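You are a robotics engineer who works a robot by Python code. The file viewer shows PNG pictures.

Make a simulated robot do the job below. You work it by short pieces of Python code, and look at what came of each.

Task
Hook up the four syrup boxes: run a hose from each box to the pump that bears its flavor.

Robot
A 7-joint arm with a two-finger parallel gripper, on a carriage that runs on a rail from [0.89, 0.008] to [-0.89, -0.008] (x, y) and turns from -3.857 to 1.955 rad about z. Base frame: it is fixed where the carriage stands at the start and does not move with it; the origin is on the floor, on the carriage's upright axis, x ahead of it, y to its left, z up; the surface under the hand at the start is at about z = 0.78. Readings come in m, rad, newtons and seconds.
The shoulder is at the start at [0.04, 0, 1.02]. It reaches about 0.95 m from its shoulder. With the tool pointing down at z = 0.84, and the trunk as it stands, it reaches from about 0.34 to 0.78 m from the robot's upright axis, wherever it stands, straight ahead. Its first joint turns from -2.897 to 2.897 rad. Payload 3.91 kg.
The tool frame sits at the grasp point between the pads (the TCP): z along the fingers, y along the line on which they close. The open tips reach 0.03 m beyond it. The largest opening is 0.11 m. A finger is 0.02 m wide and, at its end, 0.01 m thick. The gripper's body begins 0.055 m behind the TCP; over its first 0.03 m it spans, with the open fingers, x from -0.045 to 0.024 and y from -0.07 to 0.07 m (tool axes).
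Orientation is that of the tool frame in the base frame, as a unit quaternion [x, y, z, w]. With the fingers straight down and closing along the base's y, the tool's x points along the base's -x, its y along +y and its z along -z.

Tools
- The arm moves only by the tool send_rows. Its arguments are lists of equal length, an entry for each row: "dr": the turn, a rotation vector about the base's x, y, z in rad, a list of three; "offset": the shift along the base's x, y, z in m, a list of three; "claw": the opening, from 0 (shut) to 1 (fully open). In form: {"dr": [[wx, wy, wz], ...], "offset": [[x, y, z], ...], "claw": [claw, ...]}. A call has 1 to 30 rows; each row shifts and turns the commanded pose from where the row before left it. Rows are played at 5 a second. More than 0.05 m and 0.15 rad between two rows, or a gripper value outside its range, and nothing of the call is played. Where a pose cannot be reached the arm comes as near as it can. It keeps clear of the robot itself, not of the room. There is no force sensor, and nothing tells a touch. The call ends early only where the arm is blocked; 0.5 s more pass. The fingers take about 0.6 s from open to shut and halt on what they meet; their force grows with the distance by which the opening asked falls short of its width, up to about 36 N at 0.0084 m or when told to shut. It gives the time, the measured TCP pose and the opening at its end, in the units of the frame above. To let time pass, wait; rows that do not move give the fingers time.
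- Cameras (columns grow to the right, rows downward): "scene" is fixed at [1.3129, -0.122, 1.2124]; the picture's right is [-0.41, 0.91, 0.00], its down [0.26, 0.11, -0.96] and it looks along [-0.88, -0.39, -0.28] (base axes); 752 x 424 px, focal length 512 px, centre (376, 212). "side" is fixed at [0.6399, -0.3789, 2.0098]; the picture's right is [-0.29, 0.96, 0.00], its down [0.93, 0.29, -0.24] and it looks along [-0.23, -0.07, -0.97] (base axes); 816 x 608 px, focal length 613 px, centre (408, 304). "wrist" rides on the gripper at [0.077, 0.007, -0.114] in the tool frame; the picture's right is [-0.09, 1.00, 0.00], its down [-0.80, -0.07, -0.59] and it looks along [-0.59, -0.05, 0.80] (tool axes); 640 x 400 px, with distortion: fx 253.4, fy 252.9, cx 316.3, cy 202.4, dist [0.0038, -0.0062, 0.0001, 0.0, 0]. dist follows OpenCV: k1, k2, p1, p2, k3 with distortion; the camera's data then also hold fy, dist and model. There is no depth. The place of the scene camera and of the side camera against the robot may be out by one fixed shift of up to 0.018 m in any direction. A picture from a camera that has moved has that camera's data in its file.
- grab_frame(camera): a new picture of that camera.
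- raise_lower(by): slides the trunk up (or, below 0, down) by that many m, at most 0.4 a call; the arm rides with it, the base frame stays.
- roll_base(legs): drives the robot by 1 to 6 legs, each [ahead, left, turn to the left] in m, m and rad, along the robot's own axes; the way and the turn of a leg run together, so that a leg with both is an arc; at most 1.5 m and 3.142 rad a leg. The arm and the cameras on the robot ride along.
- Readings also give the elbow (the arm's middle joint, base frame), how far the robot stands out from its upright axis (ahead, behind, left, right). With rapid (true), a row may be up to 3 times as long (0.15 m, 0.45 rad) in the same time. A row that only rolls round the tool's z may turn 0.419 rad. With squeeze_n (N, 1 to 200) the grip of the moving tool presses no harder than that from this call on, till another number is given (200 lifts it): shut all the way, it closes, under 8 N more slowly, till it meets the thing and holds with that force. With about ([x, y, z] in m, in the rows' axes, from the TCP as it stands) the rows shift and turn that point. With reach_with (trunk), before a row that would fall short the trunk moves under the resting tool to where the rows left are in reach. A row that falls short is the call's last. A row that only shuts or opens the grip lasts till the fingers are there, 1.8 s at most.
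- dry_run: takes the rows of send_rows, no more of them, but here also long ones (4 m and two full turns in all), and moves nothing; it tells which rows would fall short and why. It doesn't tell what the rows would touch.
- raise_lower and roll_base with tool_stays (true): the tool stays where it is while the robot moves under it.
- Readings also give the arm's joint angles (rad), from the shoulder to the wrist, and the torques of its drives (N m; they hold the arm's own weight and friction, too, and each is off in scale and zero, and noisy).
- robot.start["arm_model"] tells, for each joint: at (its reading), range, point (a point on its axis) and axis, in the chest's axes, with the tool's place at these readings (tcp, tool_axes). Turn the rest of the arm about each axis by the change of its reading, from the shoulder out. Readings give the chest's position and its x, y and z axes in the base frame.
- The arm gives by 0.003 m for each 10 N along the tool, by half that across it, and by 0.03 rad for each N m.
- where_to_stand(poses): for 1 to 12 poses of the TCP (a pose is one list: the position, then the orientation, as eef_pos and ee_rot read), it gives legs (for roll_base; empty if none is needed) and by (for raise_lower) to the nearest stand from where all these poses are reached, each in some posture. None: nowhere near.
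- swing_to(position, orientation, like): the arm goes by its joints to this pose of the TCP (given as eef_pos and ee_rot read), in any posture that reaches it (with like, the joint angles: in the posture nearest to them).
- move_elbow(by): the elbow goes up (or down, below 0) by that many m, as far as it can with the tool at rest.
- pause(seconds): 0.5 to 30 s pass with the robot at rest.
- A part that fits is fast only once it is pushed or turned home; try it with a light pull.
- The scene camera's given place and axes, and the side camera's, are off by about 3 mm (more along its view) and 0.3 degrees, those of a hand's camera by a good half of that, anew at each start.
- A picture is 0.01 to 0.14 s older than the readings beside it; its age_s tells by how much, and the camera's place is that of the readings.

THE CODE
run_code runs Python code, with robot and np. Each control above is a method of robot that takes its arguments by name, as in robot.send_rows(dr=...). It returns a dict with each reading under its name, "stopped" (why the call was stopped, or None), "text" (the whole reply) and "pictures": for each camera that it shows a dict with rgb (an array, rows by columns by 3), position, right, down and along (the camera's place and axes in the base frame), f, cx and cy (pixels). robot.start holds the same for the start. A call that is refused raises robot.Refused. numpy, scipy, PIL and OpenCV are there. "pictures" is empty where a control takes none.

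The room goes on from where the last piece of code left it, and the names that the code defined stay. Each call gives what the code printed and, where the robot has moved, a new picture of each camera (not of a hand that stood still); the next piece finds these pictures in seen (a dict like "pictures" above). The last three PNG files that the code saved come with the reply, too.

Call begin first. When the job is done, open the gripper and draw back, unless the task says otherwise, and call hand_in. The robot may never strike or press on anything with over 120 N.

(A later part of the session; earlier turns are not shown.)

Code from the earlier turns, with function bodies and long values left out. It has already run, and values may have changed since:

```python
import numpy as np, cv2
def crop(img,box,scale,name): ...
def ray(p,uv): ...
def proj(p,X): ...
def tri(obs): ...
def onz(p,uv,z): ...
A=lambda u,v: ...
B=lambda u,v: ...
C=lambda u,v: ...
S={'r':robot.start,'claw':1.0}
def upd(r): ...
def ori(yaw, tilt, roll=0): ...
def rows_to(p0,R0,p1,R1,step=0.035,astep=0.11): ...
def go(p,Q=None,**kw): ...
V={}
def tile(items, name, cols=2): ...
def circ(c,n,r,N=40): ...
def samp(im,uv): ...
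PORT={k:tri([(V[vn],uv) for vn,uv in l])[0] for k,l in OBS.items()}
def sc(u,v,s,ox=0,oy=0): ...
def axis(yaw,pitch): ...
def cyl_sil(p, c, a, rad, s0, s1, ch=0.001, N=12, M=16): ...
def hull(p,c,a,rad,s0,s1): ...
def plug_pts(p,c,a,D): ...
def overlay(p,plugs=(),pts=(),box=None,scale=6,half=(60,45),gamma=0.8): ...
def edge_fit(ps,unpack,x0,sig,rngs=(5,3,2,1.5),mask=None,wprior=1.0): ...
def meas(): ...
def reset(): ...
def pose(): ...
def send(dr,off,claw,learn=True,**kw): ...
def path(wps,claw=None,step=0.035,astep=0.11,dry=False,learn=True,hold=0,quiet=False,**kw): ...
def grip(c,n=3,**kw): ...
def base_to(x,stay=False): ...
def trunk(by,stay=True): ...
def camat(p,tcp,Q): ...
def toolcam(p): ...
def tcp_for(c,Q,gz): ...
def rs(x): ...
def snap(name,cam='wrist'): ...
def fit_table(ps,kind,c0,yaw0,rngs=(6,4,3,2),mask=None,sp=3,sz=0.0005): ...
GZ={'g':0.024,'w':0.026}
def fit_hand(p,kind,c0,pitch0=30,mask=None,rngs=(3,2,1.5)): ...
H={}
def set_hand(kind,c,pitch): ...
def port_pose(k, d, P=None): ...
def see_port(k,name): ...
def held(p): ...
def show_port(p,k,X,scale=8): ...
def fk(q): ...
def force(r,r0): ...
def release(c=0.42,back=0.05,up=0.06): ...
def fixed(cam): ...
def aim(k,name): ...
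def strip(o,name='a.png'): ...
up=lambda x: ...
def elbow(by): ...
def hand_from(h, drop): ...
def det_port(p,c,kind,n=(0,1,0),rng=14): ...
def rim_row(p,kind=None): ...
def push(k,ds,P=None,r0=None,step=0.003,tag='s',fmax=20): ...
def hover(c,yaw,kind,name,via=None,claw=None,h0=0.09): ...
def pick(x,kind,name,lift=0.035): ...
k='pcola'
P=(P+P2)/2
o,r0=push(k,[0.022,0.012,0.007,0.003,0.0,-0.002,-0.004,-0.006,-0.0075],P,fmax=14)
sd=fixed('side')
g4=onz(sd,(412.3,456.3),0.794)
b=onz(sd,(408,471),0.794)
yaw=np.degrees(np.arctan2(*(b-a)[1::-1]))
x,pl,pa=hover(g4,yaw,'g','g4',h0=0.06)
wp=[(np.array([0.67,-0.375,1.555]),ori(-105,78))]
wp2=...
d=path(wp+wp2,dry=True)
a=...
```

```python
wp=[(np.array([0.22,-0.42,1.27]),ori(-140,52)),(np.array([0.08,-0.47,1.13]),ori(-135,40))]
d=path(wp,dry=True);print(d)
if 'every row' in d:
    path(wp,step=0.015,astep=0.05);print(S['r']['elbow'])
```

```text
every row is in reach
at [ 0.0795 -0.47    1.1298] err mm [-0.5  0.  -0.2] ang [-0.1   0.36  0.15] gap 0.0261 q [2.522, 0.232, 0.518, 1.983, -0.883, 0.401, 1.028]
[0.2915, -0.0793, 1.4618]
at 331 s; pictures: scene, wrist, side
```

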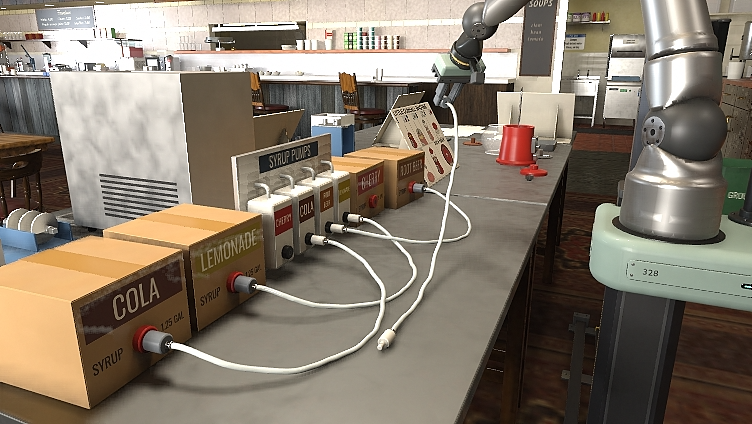

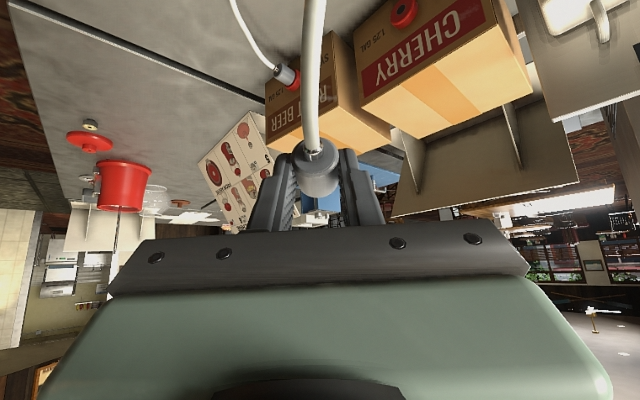

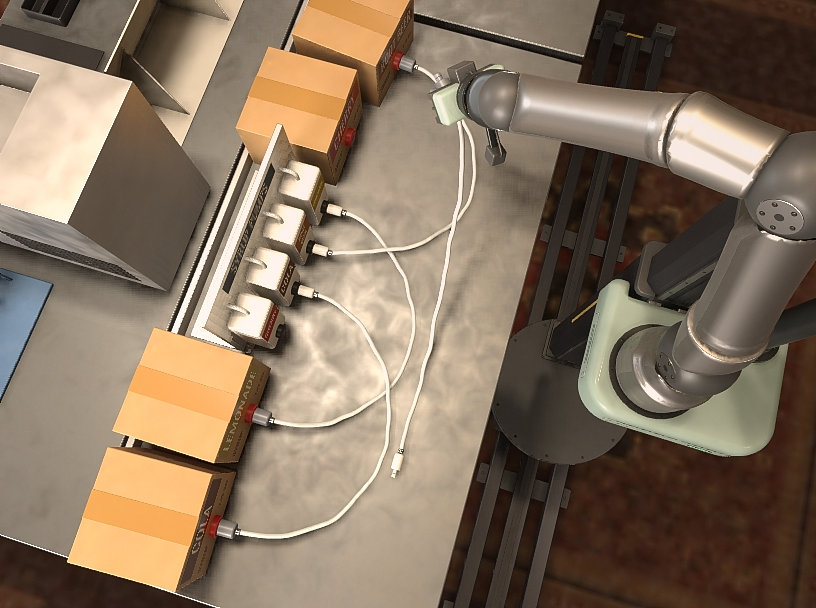

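```python
base_to(0.15,stay=True)
wp=[(np.array([0.10,-0.34,1.13]),ori(-150,40)),(np.array([0.0,-0.33,1.10]),ori(-150,40))]
d=path(wp,dry=True);print(d)
if 'every row' in d:
    path(wp,step=0.012,astep=0.05);print(S['r']['elbow'])
```

```text
base [0.1508, 0.0013, 1.099] tcp [0.0794, -0.4699, 1.1296] [2.136, 0.094, 0.543, 2.143, -1.011, 0.606, 1.513]
every row is in reach
at [ 0.0009 -0.3294  1.1006] err mm [0.9 0.6 0.6] ang [ 0.1  -0.03  0.06] gap 0.0261 q [2.238, -0.131, 0.361, 2.466, -1.042, 0.48, 1.627]
[0.2075, 0.0068, 1.4786]
at 340 s; pictures: scene, wrist, side
```

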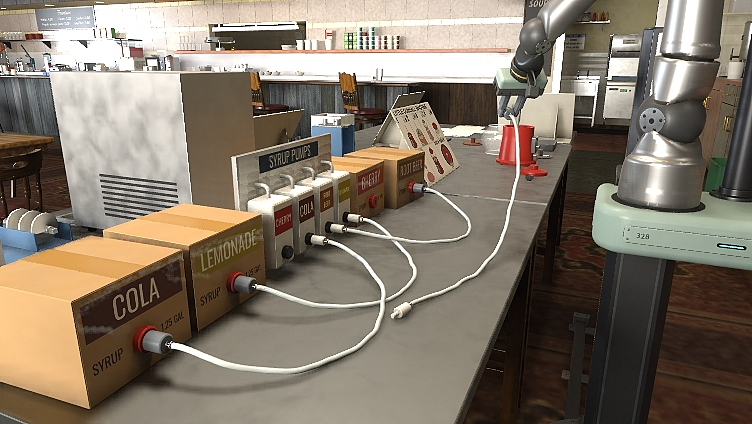

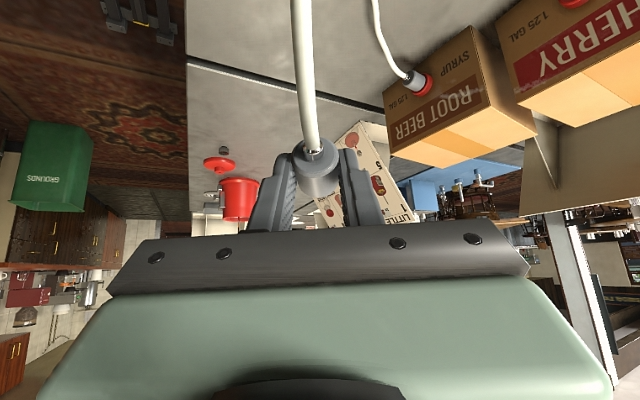

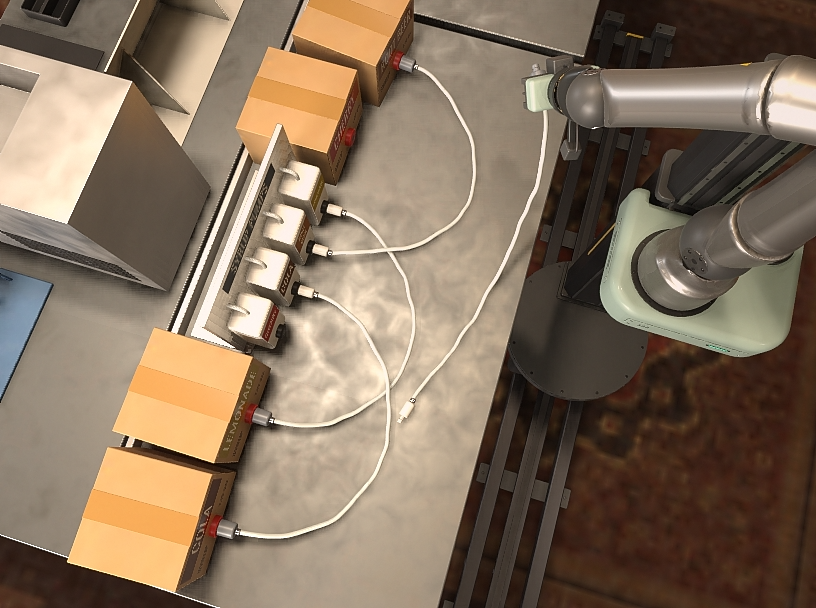

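```python
path([(np.array([-0.06,-0.31,1.10]),ori(-150,40))],step=0.012,astep=0.05);a=fixed('side')
path([(np.array([0.02,-0.48,1.03]),ori(-115,33))],step=0.015,astep=0.05)
trunk(-0.2)
k='bch';pp,Qp=port_pose(k,0.052)
wp=[(pp+[0,0.01,0.07],ori(-100,30)),(pp,Qp)]
print(path(wp,dry=True));path(wp,step=0.012,astep=0.05);go(pp,Qp)
p,X,P=aim(k,'i7a')
o0,_=push(k,[0.04],P,step=0.006)
p2,X2,P2=aim(k,'i7b');print(P,P2)
tile([show_port(p,k,X),show_port(p2,k,X2)],'b.png')
```

```text
at [-0.0594 -0.3111  1.099 ] err mm [ 0.6 -1.1 -1. ] ang [ 0.1  -0.03  0.06] gap 0.0261 q [2.306, -0.106, 0.216, 2.452, -1.08, 0.354, 1.487]
at [ 0.0201 -0.4807  1.0308] err mm [ 0.1 -0.7  0.8] ang [ 0.27 -0.04  0.04] gap 0.0261 q [2.293, 0.305, 0.461, 2.169, -1.042, 0.23, 1.089]
trunk [0.1511, 0.0017, 0.9005] tcp [0.0204, -0.4806, 1.0313] [2.827, 0.037, 0.965, 1.868, -0.166, 0.688, 0.236]
every row is in reach
at [ 0.0572 -0.5923  0.8475] err mm [ 2.1 -0.7 -2.6] ang [-0.18  0.1   0.09] gap 0.0261 q [2.382, 0.569, 0.721, 1.785, -0.562, 0.435, 0.178]
at [ 0.0546 -0.5922  0.849 ] err mm [-0.5 -0.6 -1.1] ang [-0.16  0.08  0.01] gap 0.0261 q [2.386, 0.569, 0.723, 1.782, -0.56, 0.44, 0.175]
port seen [ 0.0555 -0.669   0.83  ] diff mm [0.2 0.  0.7] score 0.26
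d=40.0 err [-0.   0.1 -0.4] ang [-0.16  0.08  0.01] F [0. 0. 0.] push 0.0 gap 0.0261 rim 224.83
port seen [ 0.0557 -0.669   0.8302] diff mm [0.4 0.  0.8] score 0.21
[ 0.0557 -0.6689  0.8303] [ 0.0559 -0.6691  0.8301]
at 354 s; pictures: scene, wrist, side, b.png
```

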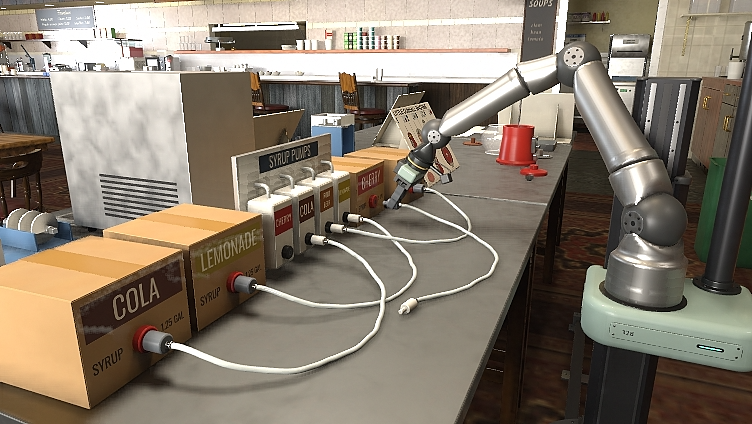

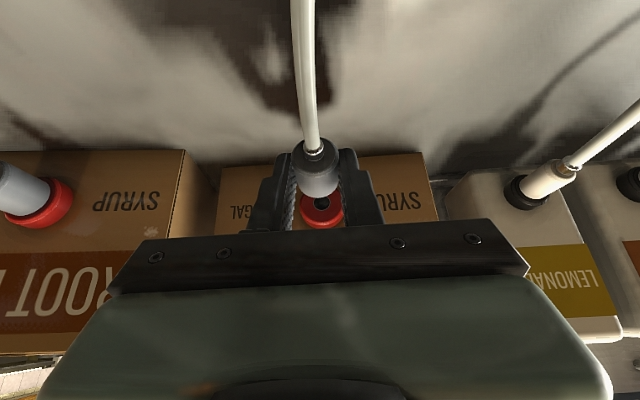

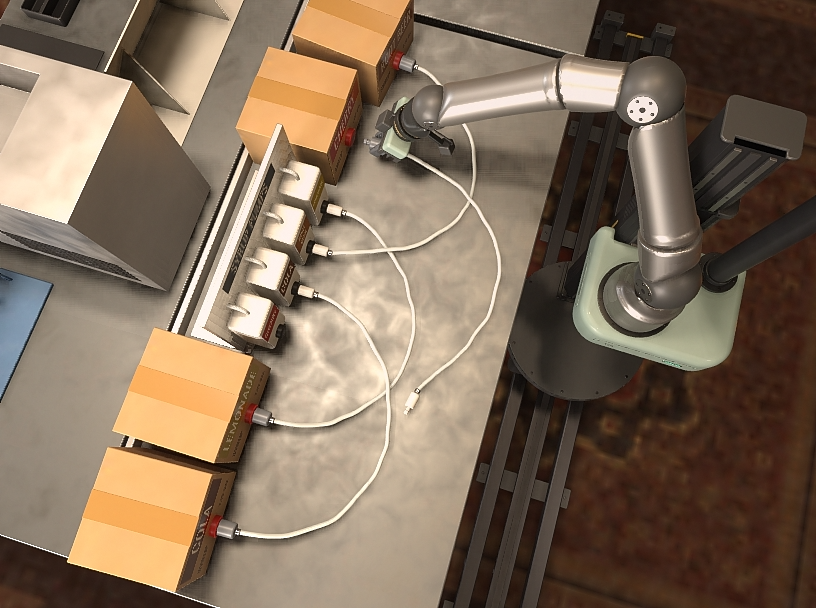

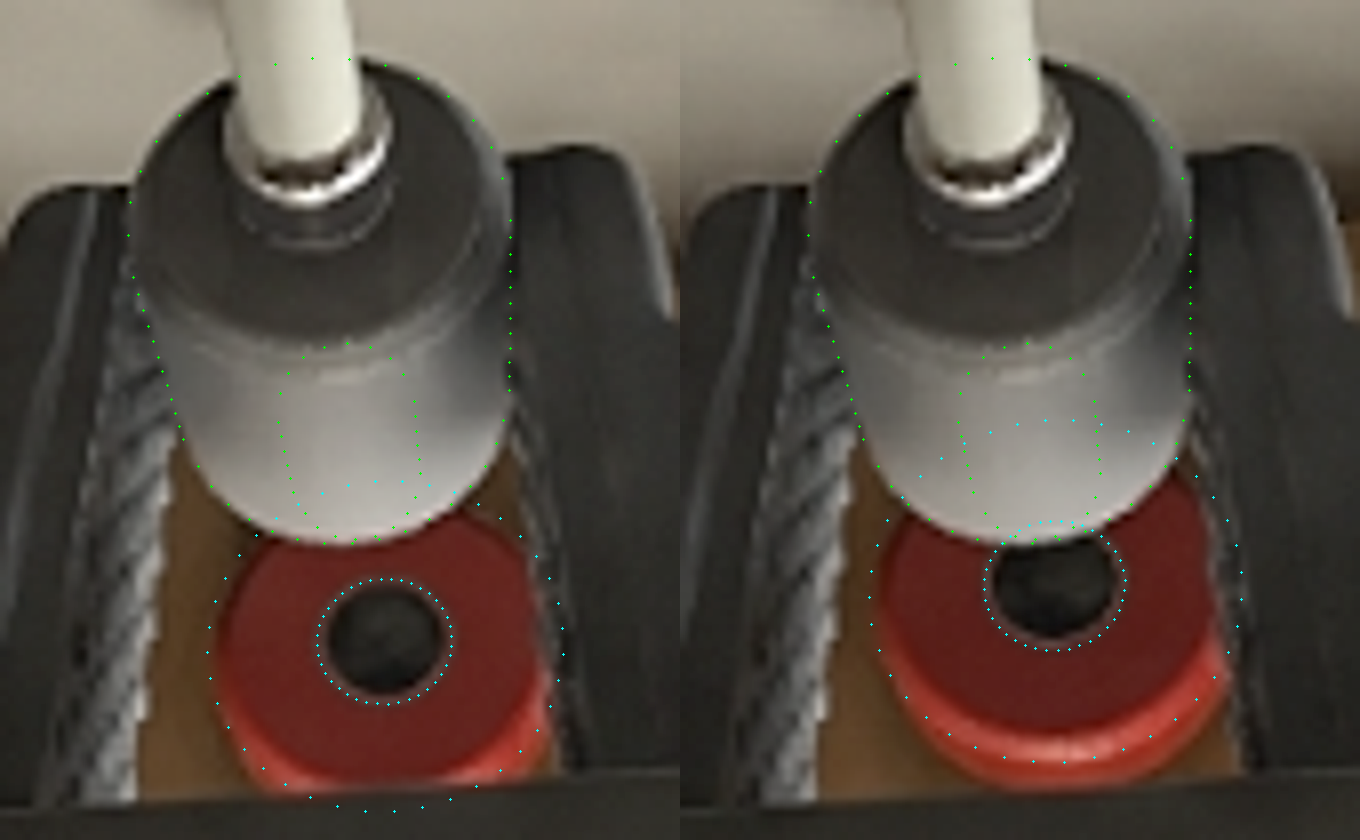

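```python
P=(P+P2)/2+[0,0,0.0003]
o,r0=push(k,[0.025,0.013,0.007,0.002,-0.001,-0.003,-0.005,-0.007],P,fmax=14)
o2,_=push(k,[0.0,0.003],P,r0=r0,tag='t');strip(o+o2)
```

```text
d=25.0 err [-1.7  1.  -0.8] ang [-0.16  0.08  0.01] F [0. 0. 0.] push 0.0 gap 0.0261 rim 222.99
d=13.0 err [-0.8  0.1 -0.4] ang [-0.25  0.07  0.27] F [-0.6  1.2  0.8] push -1.2 gap 0.0261 rim 218.03
d=7.0 err [-0.6  0.7 -0.5] ang [0.   0.17 0.33] F [-2.1 -2.8 -0.7] push 2.8 gap 0.0261 rim 215.93
d=2.0 err [-0.8  3.   0.1] ang [0.08 0.2  0.15] F [-2.1 -8.6 -1.5] push 8.6 gap 0.0261 rim 214.11
d=-1.0 err [ 0.1  3.4 -0.3] ang [0.24 0.05 0.19] F [-1.3 -9.5 -0.3] push 9.5 gap 0.0261 rim 212.9
d=-3.0 err [ 0.1  4.2 -0.2] ang [0.24 0.05 0.19] F [-1.7 -7.5  0.1] push 7.5 gap 0.0261 rim 211.94
d=-5.0 err [ 0.1  6.2 -0.1] ang [0.24 0.05 0.19] F [ -1.5 -11.5   1.1] push 11.5 gap 0.0261 rim 211.88
d=-7.0 err [ 0.1  8.1 -0. ] ang [ 0.36 -0.03  0.21] F [ -1.8 -14.4   2.1] push 14.3 gap 0.0261 rim 211.84
force limit
d=0.0 err [ 0.3  1.4 -0.4] ang [-0.18  0.1   0.09] F [-0.6  6.2  2.9] push -6.2 gap 0.0261 rim 211.85
d=3.0 err [ 0.2 -1.4 -0.6] ang [-0.51 -0.03  0.21] F [-1.4 11.9  3.8] push -11.9 gap 0.0261 rim 211.94
at 363 s; pictures: scene, wrist, side, a.png
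```

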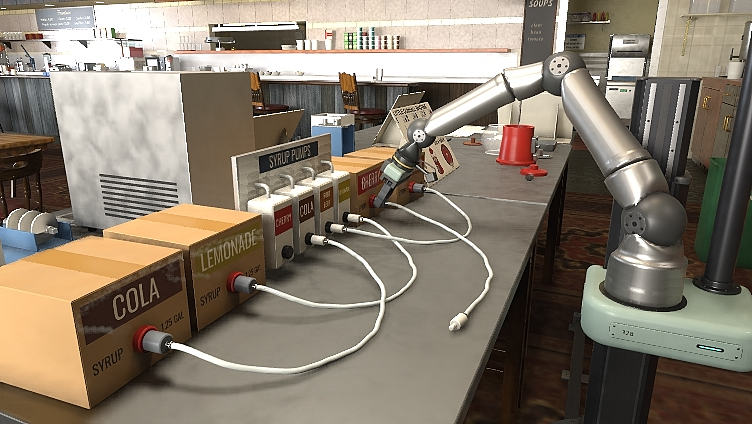

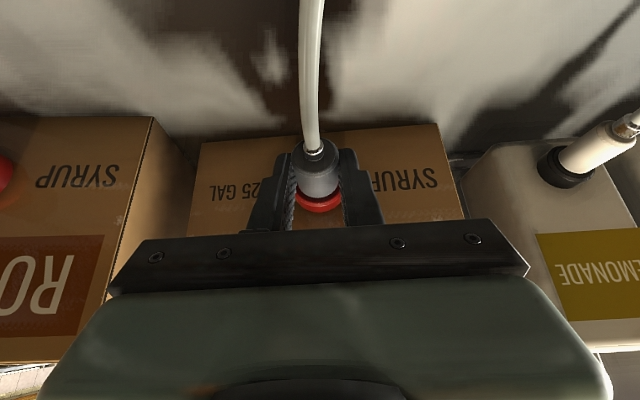

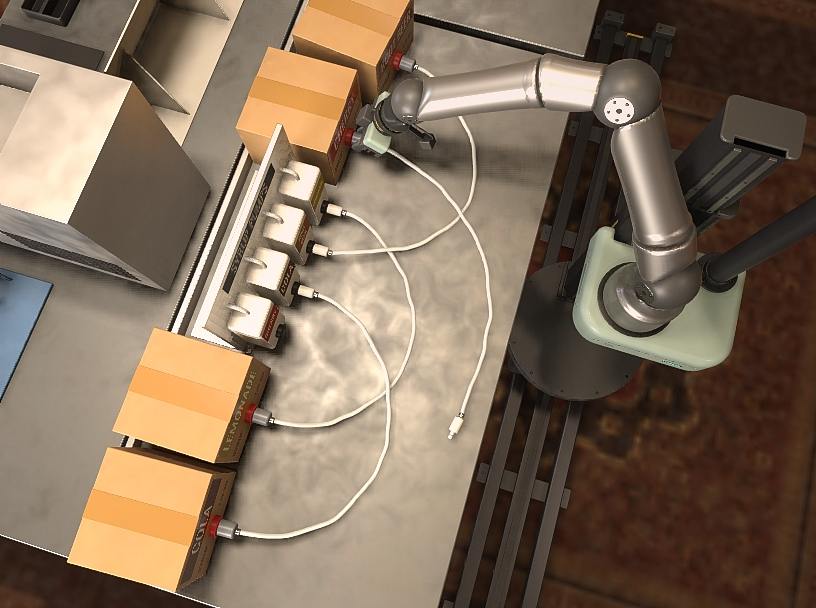

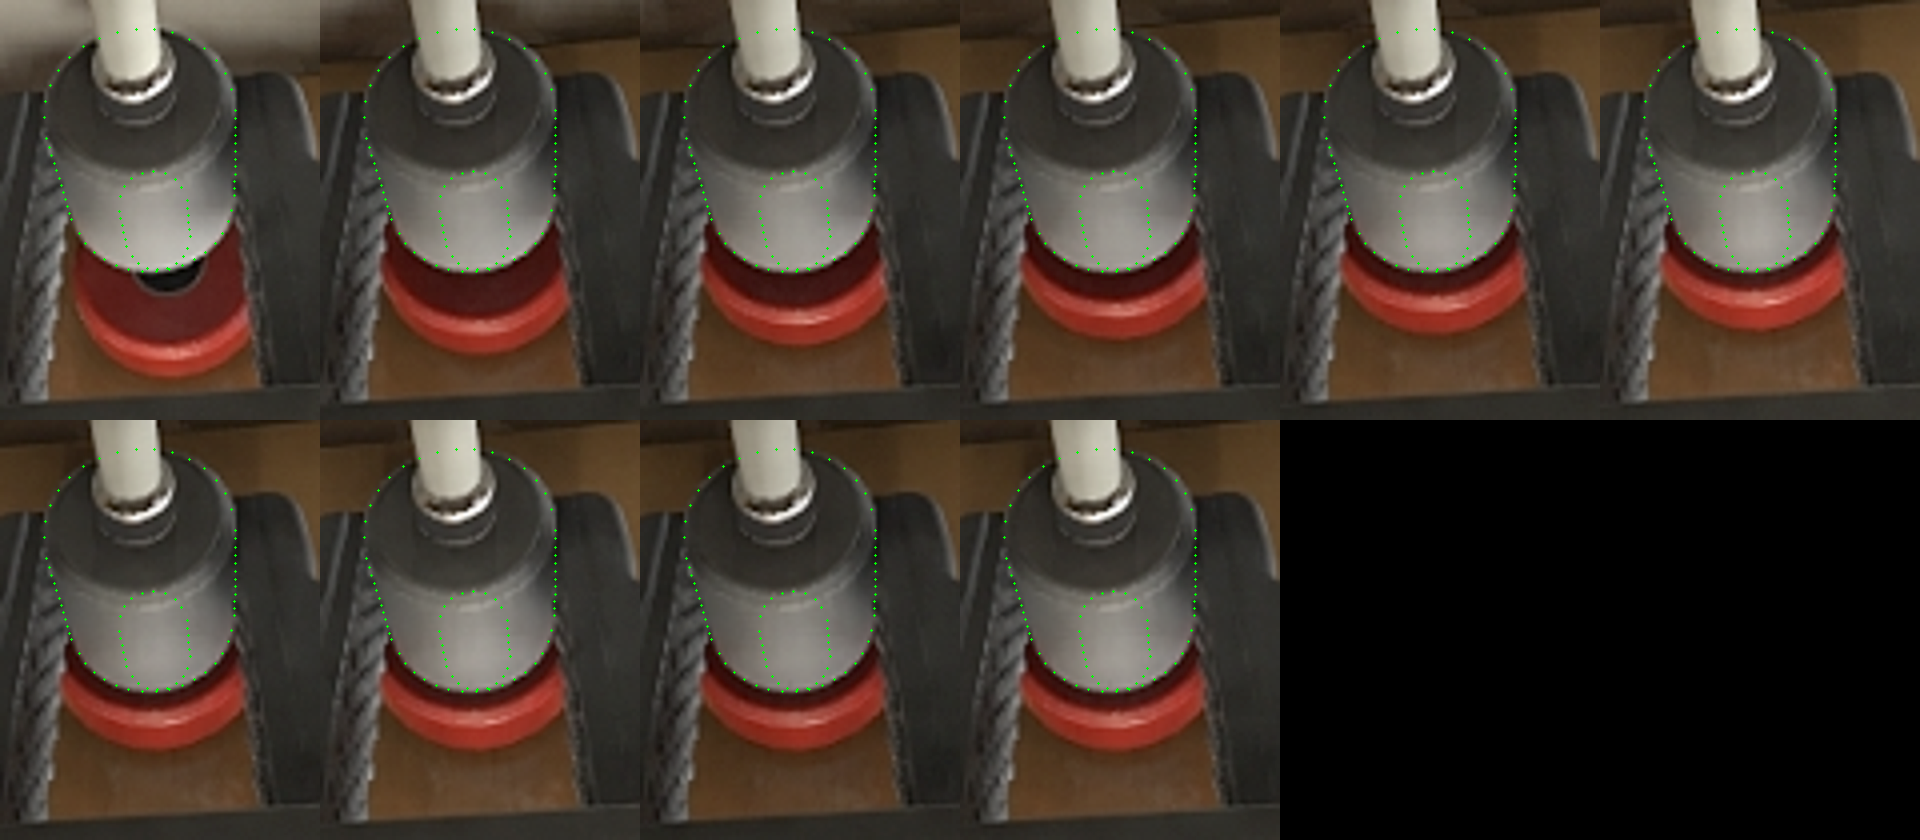

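```python
o,_=push(k,[-0.004,-0.0015],P,r0=r0,tag='t')
release(c=0.42);snap('rel7')
go([0.2,-0.50,0.98],ori(-70,30))
sd=fixed('side');tile([(sd['rgb'],(400,370,520,480),6),overlay(V['rel7'],pts=[PORT['bch']],scale=6)],'a.png')
```

```text
d=-4.0 err [ 0.1  5.2 -0.1] ang [0.18 0.11 0.09] F [-2.1 -8.4  0.9] push 8.3 gap 0.0261 rim 211.9
d=-1.5 err [ 0.1  2.7 -0.2] ang [0.18 0.11 0.09] F [-1.1  0.6  3. ] push -0.6 gap 0.0261 rim 211.77
gap 0.0462 at [0.054, -0.6454, 0.8517]
at [ 0.0557 -0.5955  0.9097] err mm [ 0.1 -0.4 -1.6] ang [0.1  0.03 0.11] gap 0.0462 q [2.402, 0.496, 0.75, 1.696, -0.398, 0.576, 0.044]
at [ 0.2022 -0.4991  0.9813] err mm [2.2 0.9 1.3] ang [ 0.12  0.04 -0.11] gap 0.0462 q [2.567, 0.113, 1.002, 1.943, 0.14, 0.651, -0.457]
at 369 s; pictures: scene, wrist, side, a.png
```

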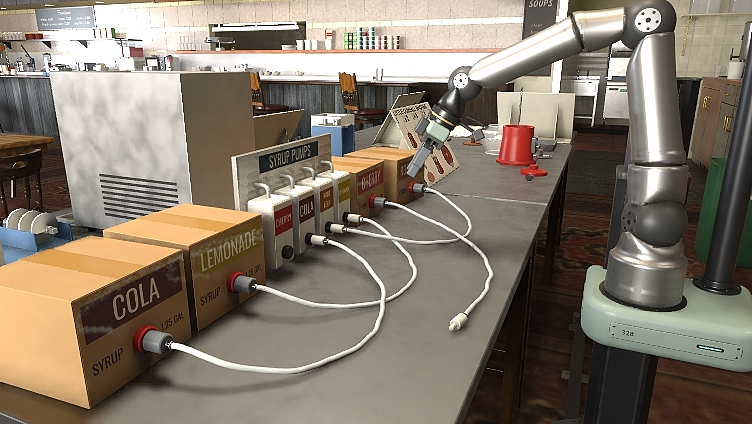

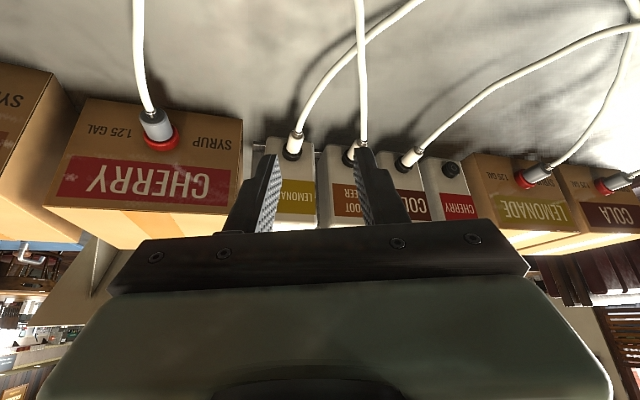

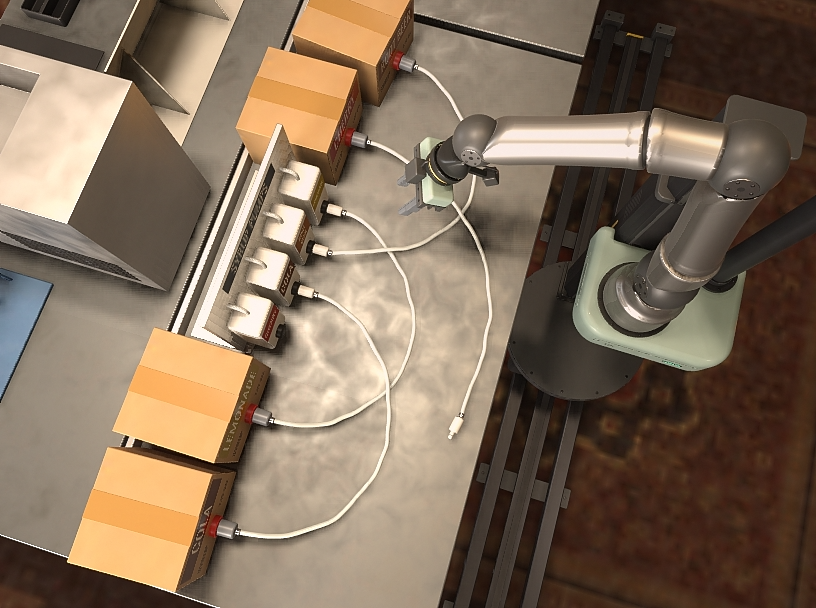

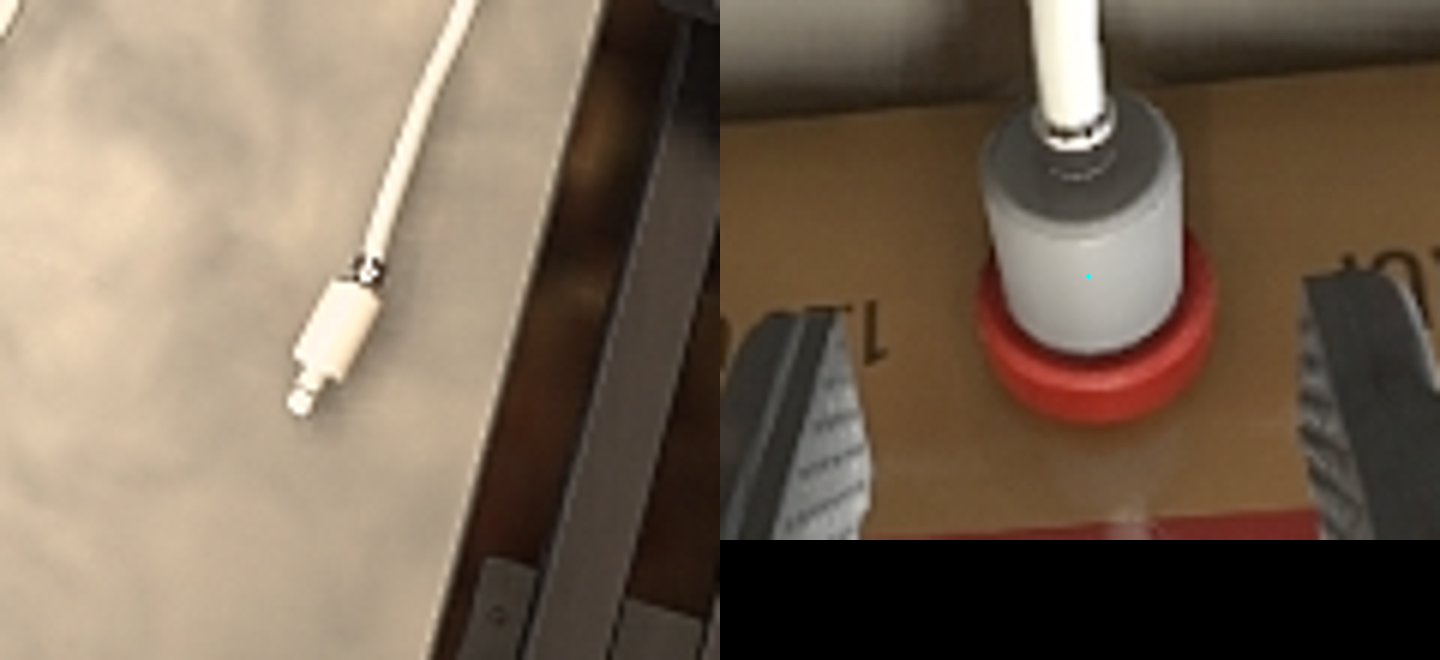

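```python
w4=onz(sd,sc(338,332,6,-2400,-2220),0.789);a=onz(sd,sc(368,270,6,-2400,-2220),0.789);b=onz(sd,sc(297,410,6,-2400,-2220),0.789);yaw=np.degrees(np.arctan2(*(b-a)[1::-1]));print(w4,yaw)
x,pl,pa=hover(w4,yaw,'w','w4',via=[(np.array([0.45,-0.40,0.96]),ori(-30,30))],h0=0.06)
print(S['r']['elbow'])
tile([overlay(pa,[pl],scale=7)],'b.png')
```

```text
[ 0.5595 -0.2924  0.789 ] -11.034740939684854
every row is in reach
at [ 0.5457 -0.2891  0.8712] err mm [-0.8  0.8 -0.7] ang [-0.16 -0.15  0.06] gap 0.0362 q [1.81, 0.253, 1.098, 2.208, 0.152, 0.374, -0.712]
fit [  0.5581  -0.2934   0.7893 -11.5402   0.0037] 0.17
[0.1973, -0.1145, 1.2645]
at 373 s; pictures: scene, wrist, side, b.png
```

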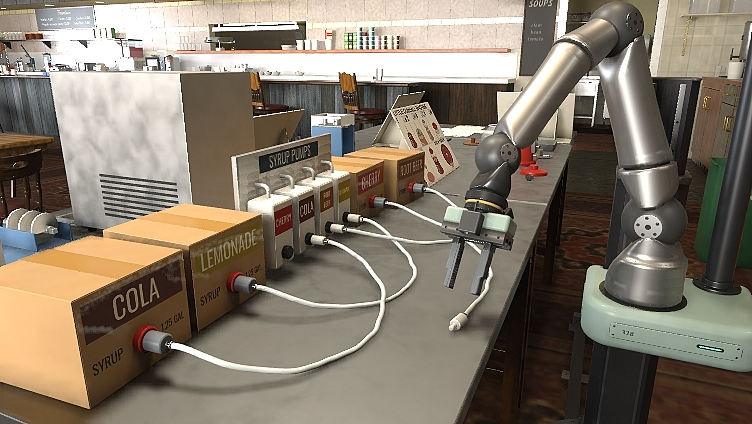

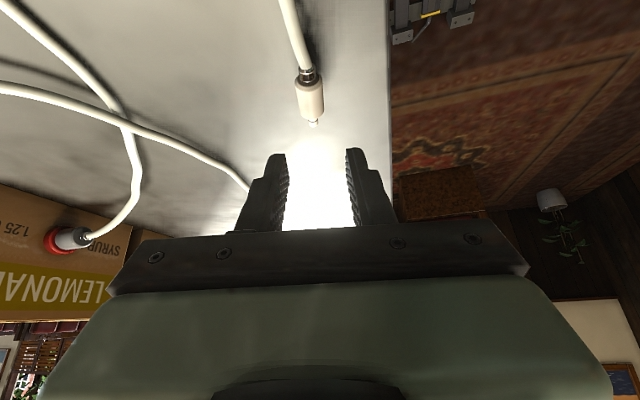

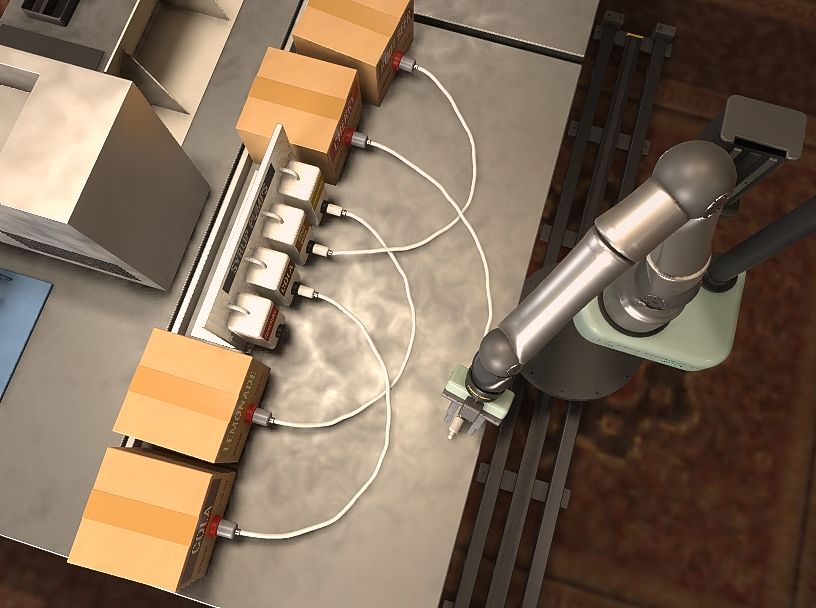

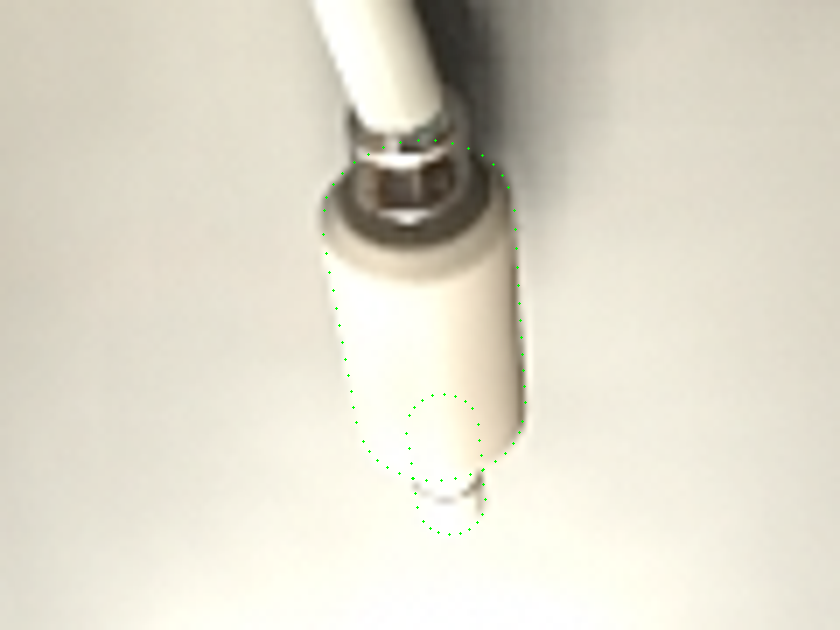

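```python
pick(x,'w','w4',lift=0.05)
```

```text
at [ 0.5439 -0.2898  0.8353] err mm [-1.3  1.  -1.8] ang [-0.01 -0.06  0.01] gap 0.0362 q [1.698, 0.321, 0.983, 2.25, 0.084, 0.267, -0.674]
fit [  0.5592  -0.2939   0.7893 -11.1173   0.0123] 0.2
at [ 0.5471 -0.291   0.8119] err mm [ 0.1  0.4 -0.9] ang [-0.02 -0.16  0.06] gap 0.0362 q [1.611, 0.374, 0.897, 2.258, 0.038, 0.204, -0.656]
hand [ 0.0016 -0.0001  0.0258 28.9671  0.1067] 0.15
gap 0.0174 at [0.5471, -0.2911, 0.8119]
at [ 0.5465 -0.2903  0.8616] err mm [-0.5  1.1 -1.2] ang [-0.03 -0.17  0.06] gap 0.0174 q [1.792, 0.286, 1.084, 2.217, 0.091, 0.344, -0.667]
hand [ 0.0019  0.0002  0.0234 27.4929  0.4241] 0.43
in hand [0.0004 0.     0.0263]
at 379 s; pictures: scene, wrist, side, a.png
```

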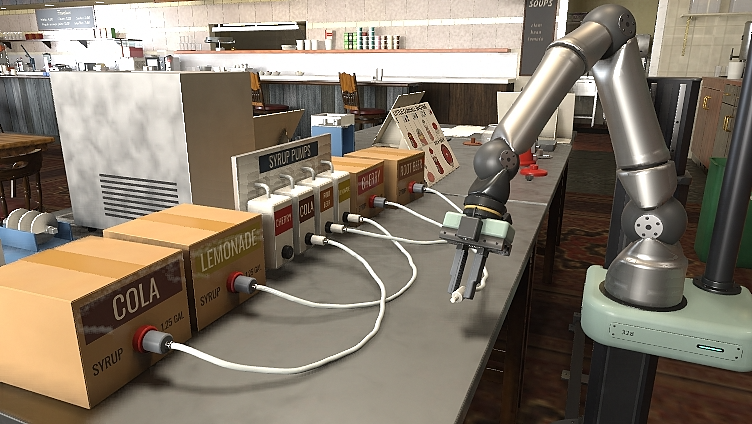

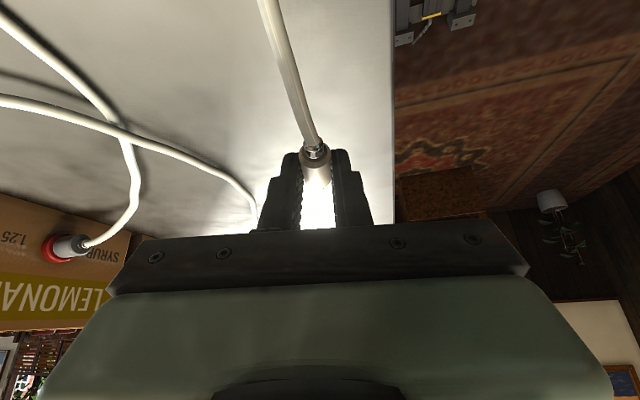

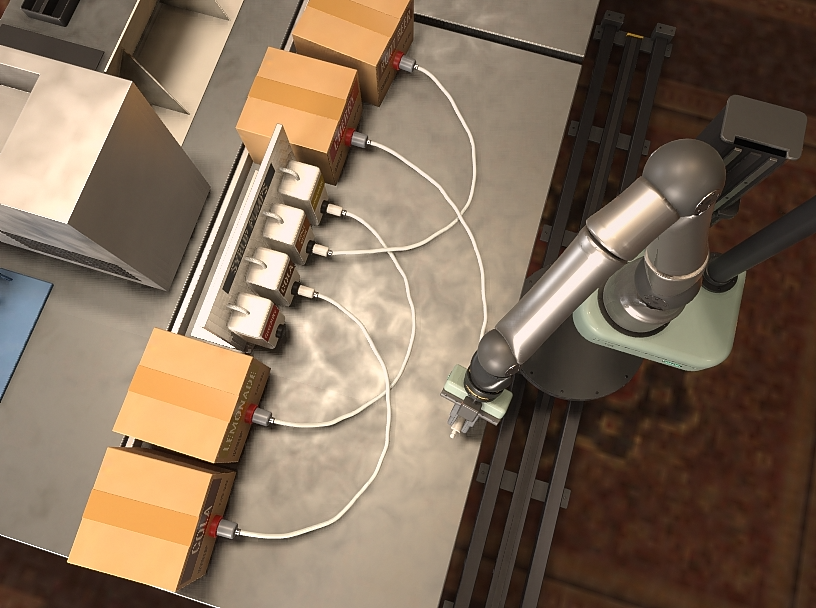

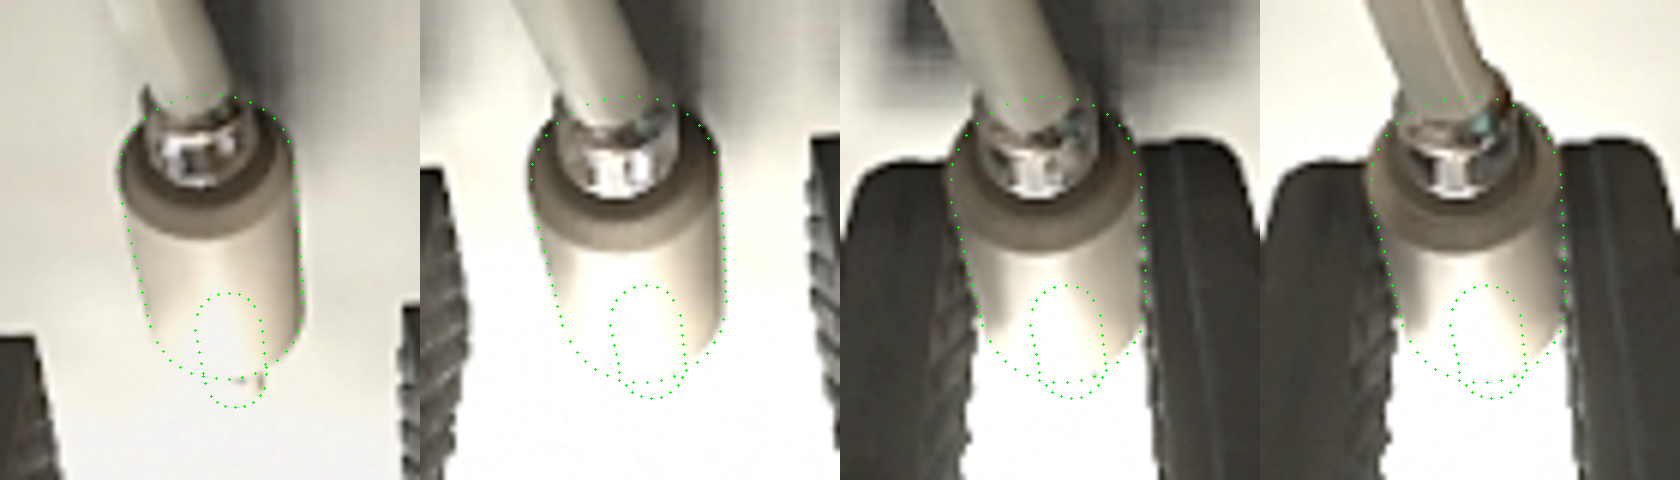

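```python
path([(np.array([0.535,-0.34,0.92]),ori(-20,30)),(np.array([0.51,-0.46,0.93]),ori(-50,30))],step=0.012,astep=0.07)
base_to(0.36,stay=True)
k='pch';pp,Qp=port_pose(k,0.05)
wp=[(np.array([0.492,-0.565,0.89]),ori(-85,30)),(pp,Qp)]
print(path(wp,dry=True));path(wp,step=0.012,astep=0.07);go(pp,Qp)
p,X,P=aim(k,'i8a')
h=fit_hand(p,'w',H['c']);c=hand_from(h,GZ['w']*np.sqrt(.75));print(c,H['c']);set_hand('w',[c[0],-0.0001,c[2]],30)
o0,_=push(k,[0.03],P,step=0.006)
p2,X2,P2=aim(k,'i8b');print(P,P2)
tile([show_port(p,k,X),show_port(p2,k,X2)],'b.png')
```

```text
at [ 0.5085 -0.4597  0.9311] err mm [-1.5  0.3  1.1] ang [-0.11 -0.14 -0.1 ] gap 0.0174 q [1.48, 0.286, 0.581, 1.861, -0.225, 0.522, 0.082]
base [0.3536, 0.0034, 0.8995] tcp [0.5024, -0.46, 0.9296] [2.15, 0.098, 0.724, 2.084, 0.398, 0.571, -0.859]
every row is in reach
at [ 0.4921 -0.5891  0.8529] err mm [ 1.6 -0.7  0.3] ang [ 0.   -0.23 -0.1 ] gap 0.0174 q [1.484, 0.44, 0.133, 1.813, -0.382, 0.398, 0.503]
at [ 0.4915 -0.5889  0.852 ] err mm [ 1.  -0.5 -0.6] ang [ 0.   -0.23 -0.1 ] gap 0.0174 q [1.484, 0.438, 0.133, 1.817, -0.382, 0.396, 0.501]
port seen [ 0.4903 -0.6652  0.8293] diff mm [-0.9 -0.  -0.4] score 0.49
hand [-0.0002 -0.0001  0.027  30.6227  0.0408] 0.37
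[ 0.0001 -0.0001  0.0265] [0.0004 0.     0.0263]
d=30.0 err [0.4 1.1 1.9] ang [ 0.08 -0.31 -0.08] F [0. 0. 0.] push 0.0 gap 0.0174 rim 217.97
port seen [ 0.4902 -0.6652  0.8294] diff mm [-1.  -0.  -0.3] score 0.3
[ 0.4899 -0.6655  0.8294] [ 0.4899 -0.6661  0.8285]
at 392 s; pictures: scene, wrist, side, b.png
```

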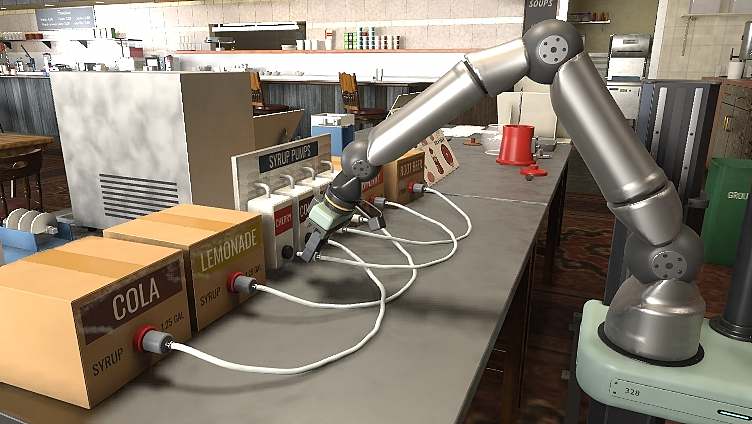

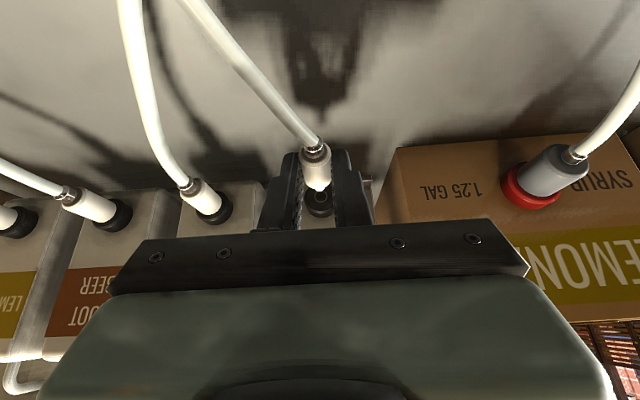

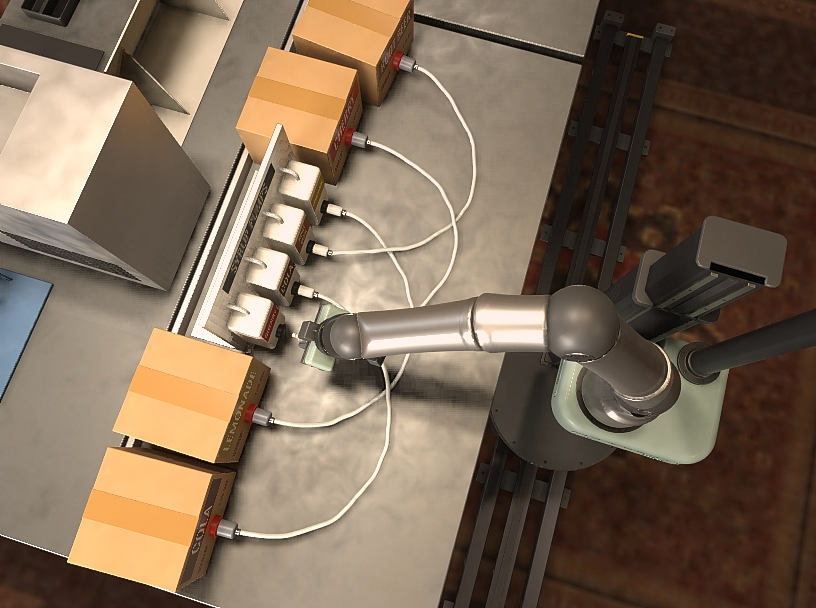

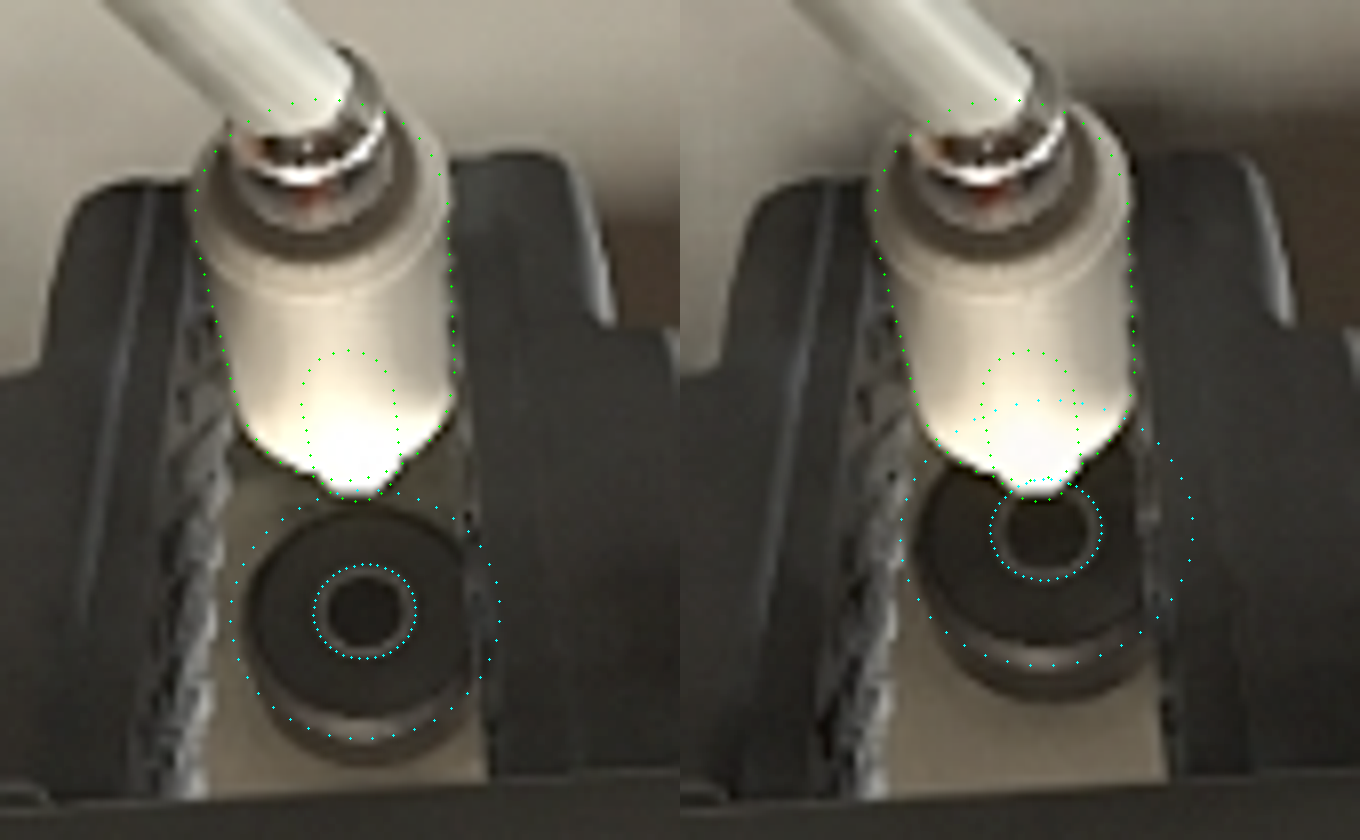

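```python
P=(P+P2)/2+[0,0,0.0002]
o,r0=push(k,[0.022,0.012,0.007,0.003,0.0,-0.002,-0.004,-0.006,-0.0075],P,fmax=14)
o2,_=push(k,[0.0,0.003],P,r0=r0,tag='t');strip(o+o2)
```

```text
d=22.0 err [-0.4  1.8  0.6] ang [ 0.08 -0.31 -0.08] F [0. 0. 0.] push 0.0 gap 0.0174 rim 214.82
d=12.0 err [0.1 1.4 1.9] ang [ 0.08 -0.31 -0.08] F [-0.1 -1.1  0. ] push 1.1 gap 0.0174 rim 209.9
d=7.0 err [0.4 2.6 0.9] ang [0.08 0.13 0.3 ] F [-1.9 -3.4 -0. ] push 3.4 gap 0.0174 rim 210.35
d=3.0 err [1.5 3.2 0.3] ang [0.   0.17 0.13] F [-0.8 -3.9 -0.3] push 3.9 gap 0.0174 rim 210.21
d=0.0 err [0.4 5.8 0.7] ang [0.18 0.19 0.2 ] F [-0.8 -8.5  0. ] push 8.5 gap 0.0174 rim 210.03
d=-2.0 err [0.4 5.3 0.2] ang [0.49 0.19 0.2 ] F [ -1.4 -11.5   0. ] push 11.4 gap 0.0174 rim 210.14
d=-4.0 err [0.6 6.6 1.3] ang [0.33 0.19 0.2 ] F [-1.  -9.3 -1.2] push 9.3 gap 0.0174 rim 209.19
d=-6.0 err [0.5 5.4 1.7] ang [0.41 0.27 0.18] F [ -0.5 -12.   -0.1] push 12.0 gap 0.0174 rim 208.6
d=-7.5 err [0.5 6.9 1.7] ang [0.33 0.19 0.2 ] F [ -1.6 -14.7  -0.4] push 14.7 gap 0.0174 rim 209.03
force limit
d=0.0 err [ 0.4 -0.3  1.2] ang [-0.25  0.11  0.23] F [-3.7  4.5  0.9] push -4.5 gap 0.0174 rim 208.34
d=3.0 err [ 0.5 -0.7  0.7] ang [-0.67 -0.06  0.52] F [-4.7 10.1  2.2] push -10.1 gap 0.0174 rim 209.16
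at 400 s; pictures: scene, wrist, side, a.png
```

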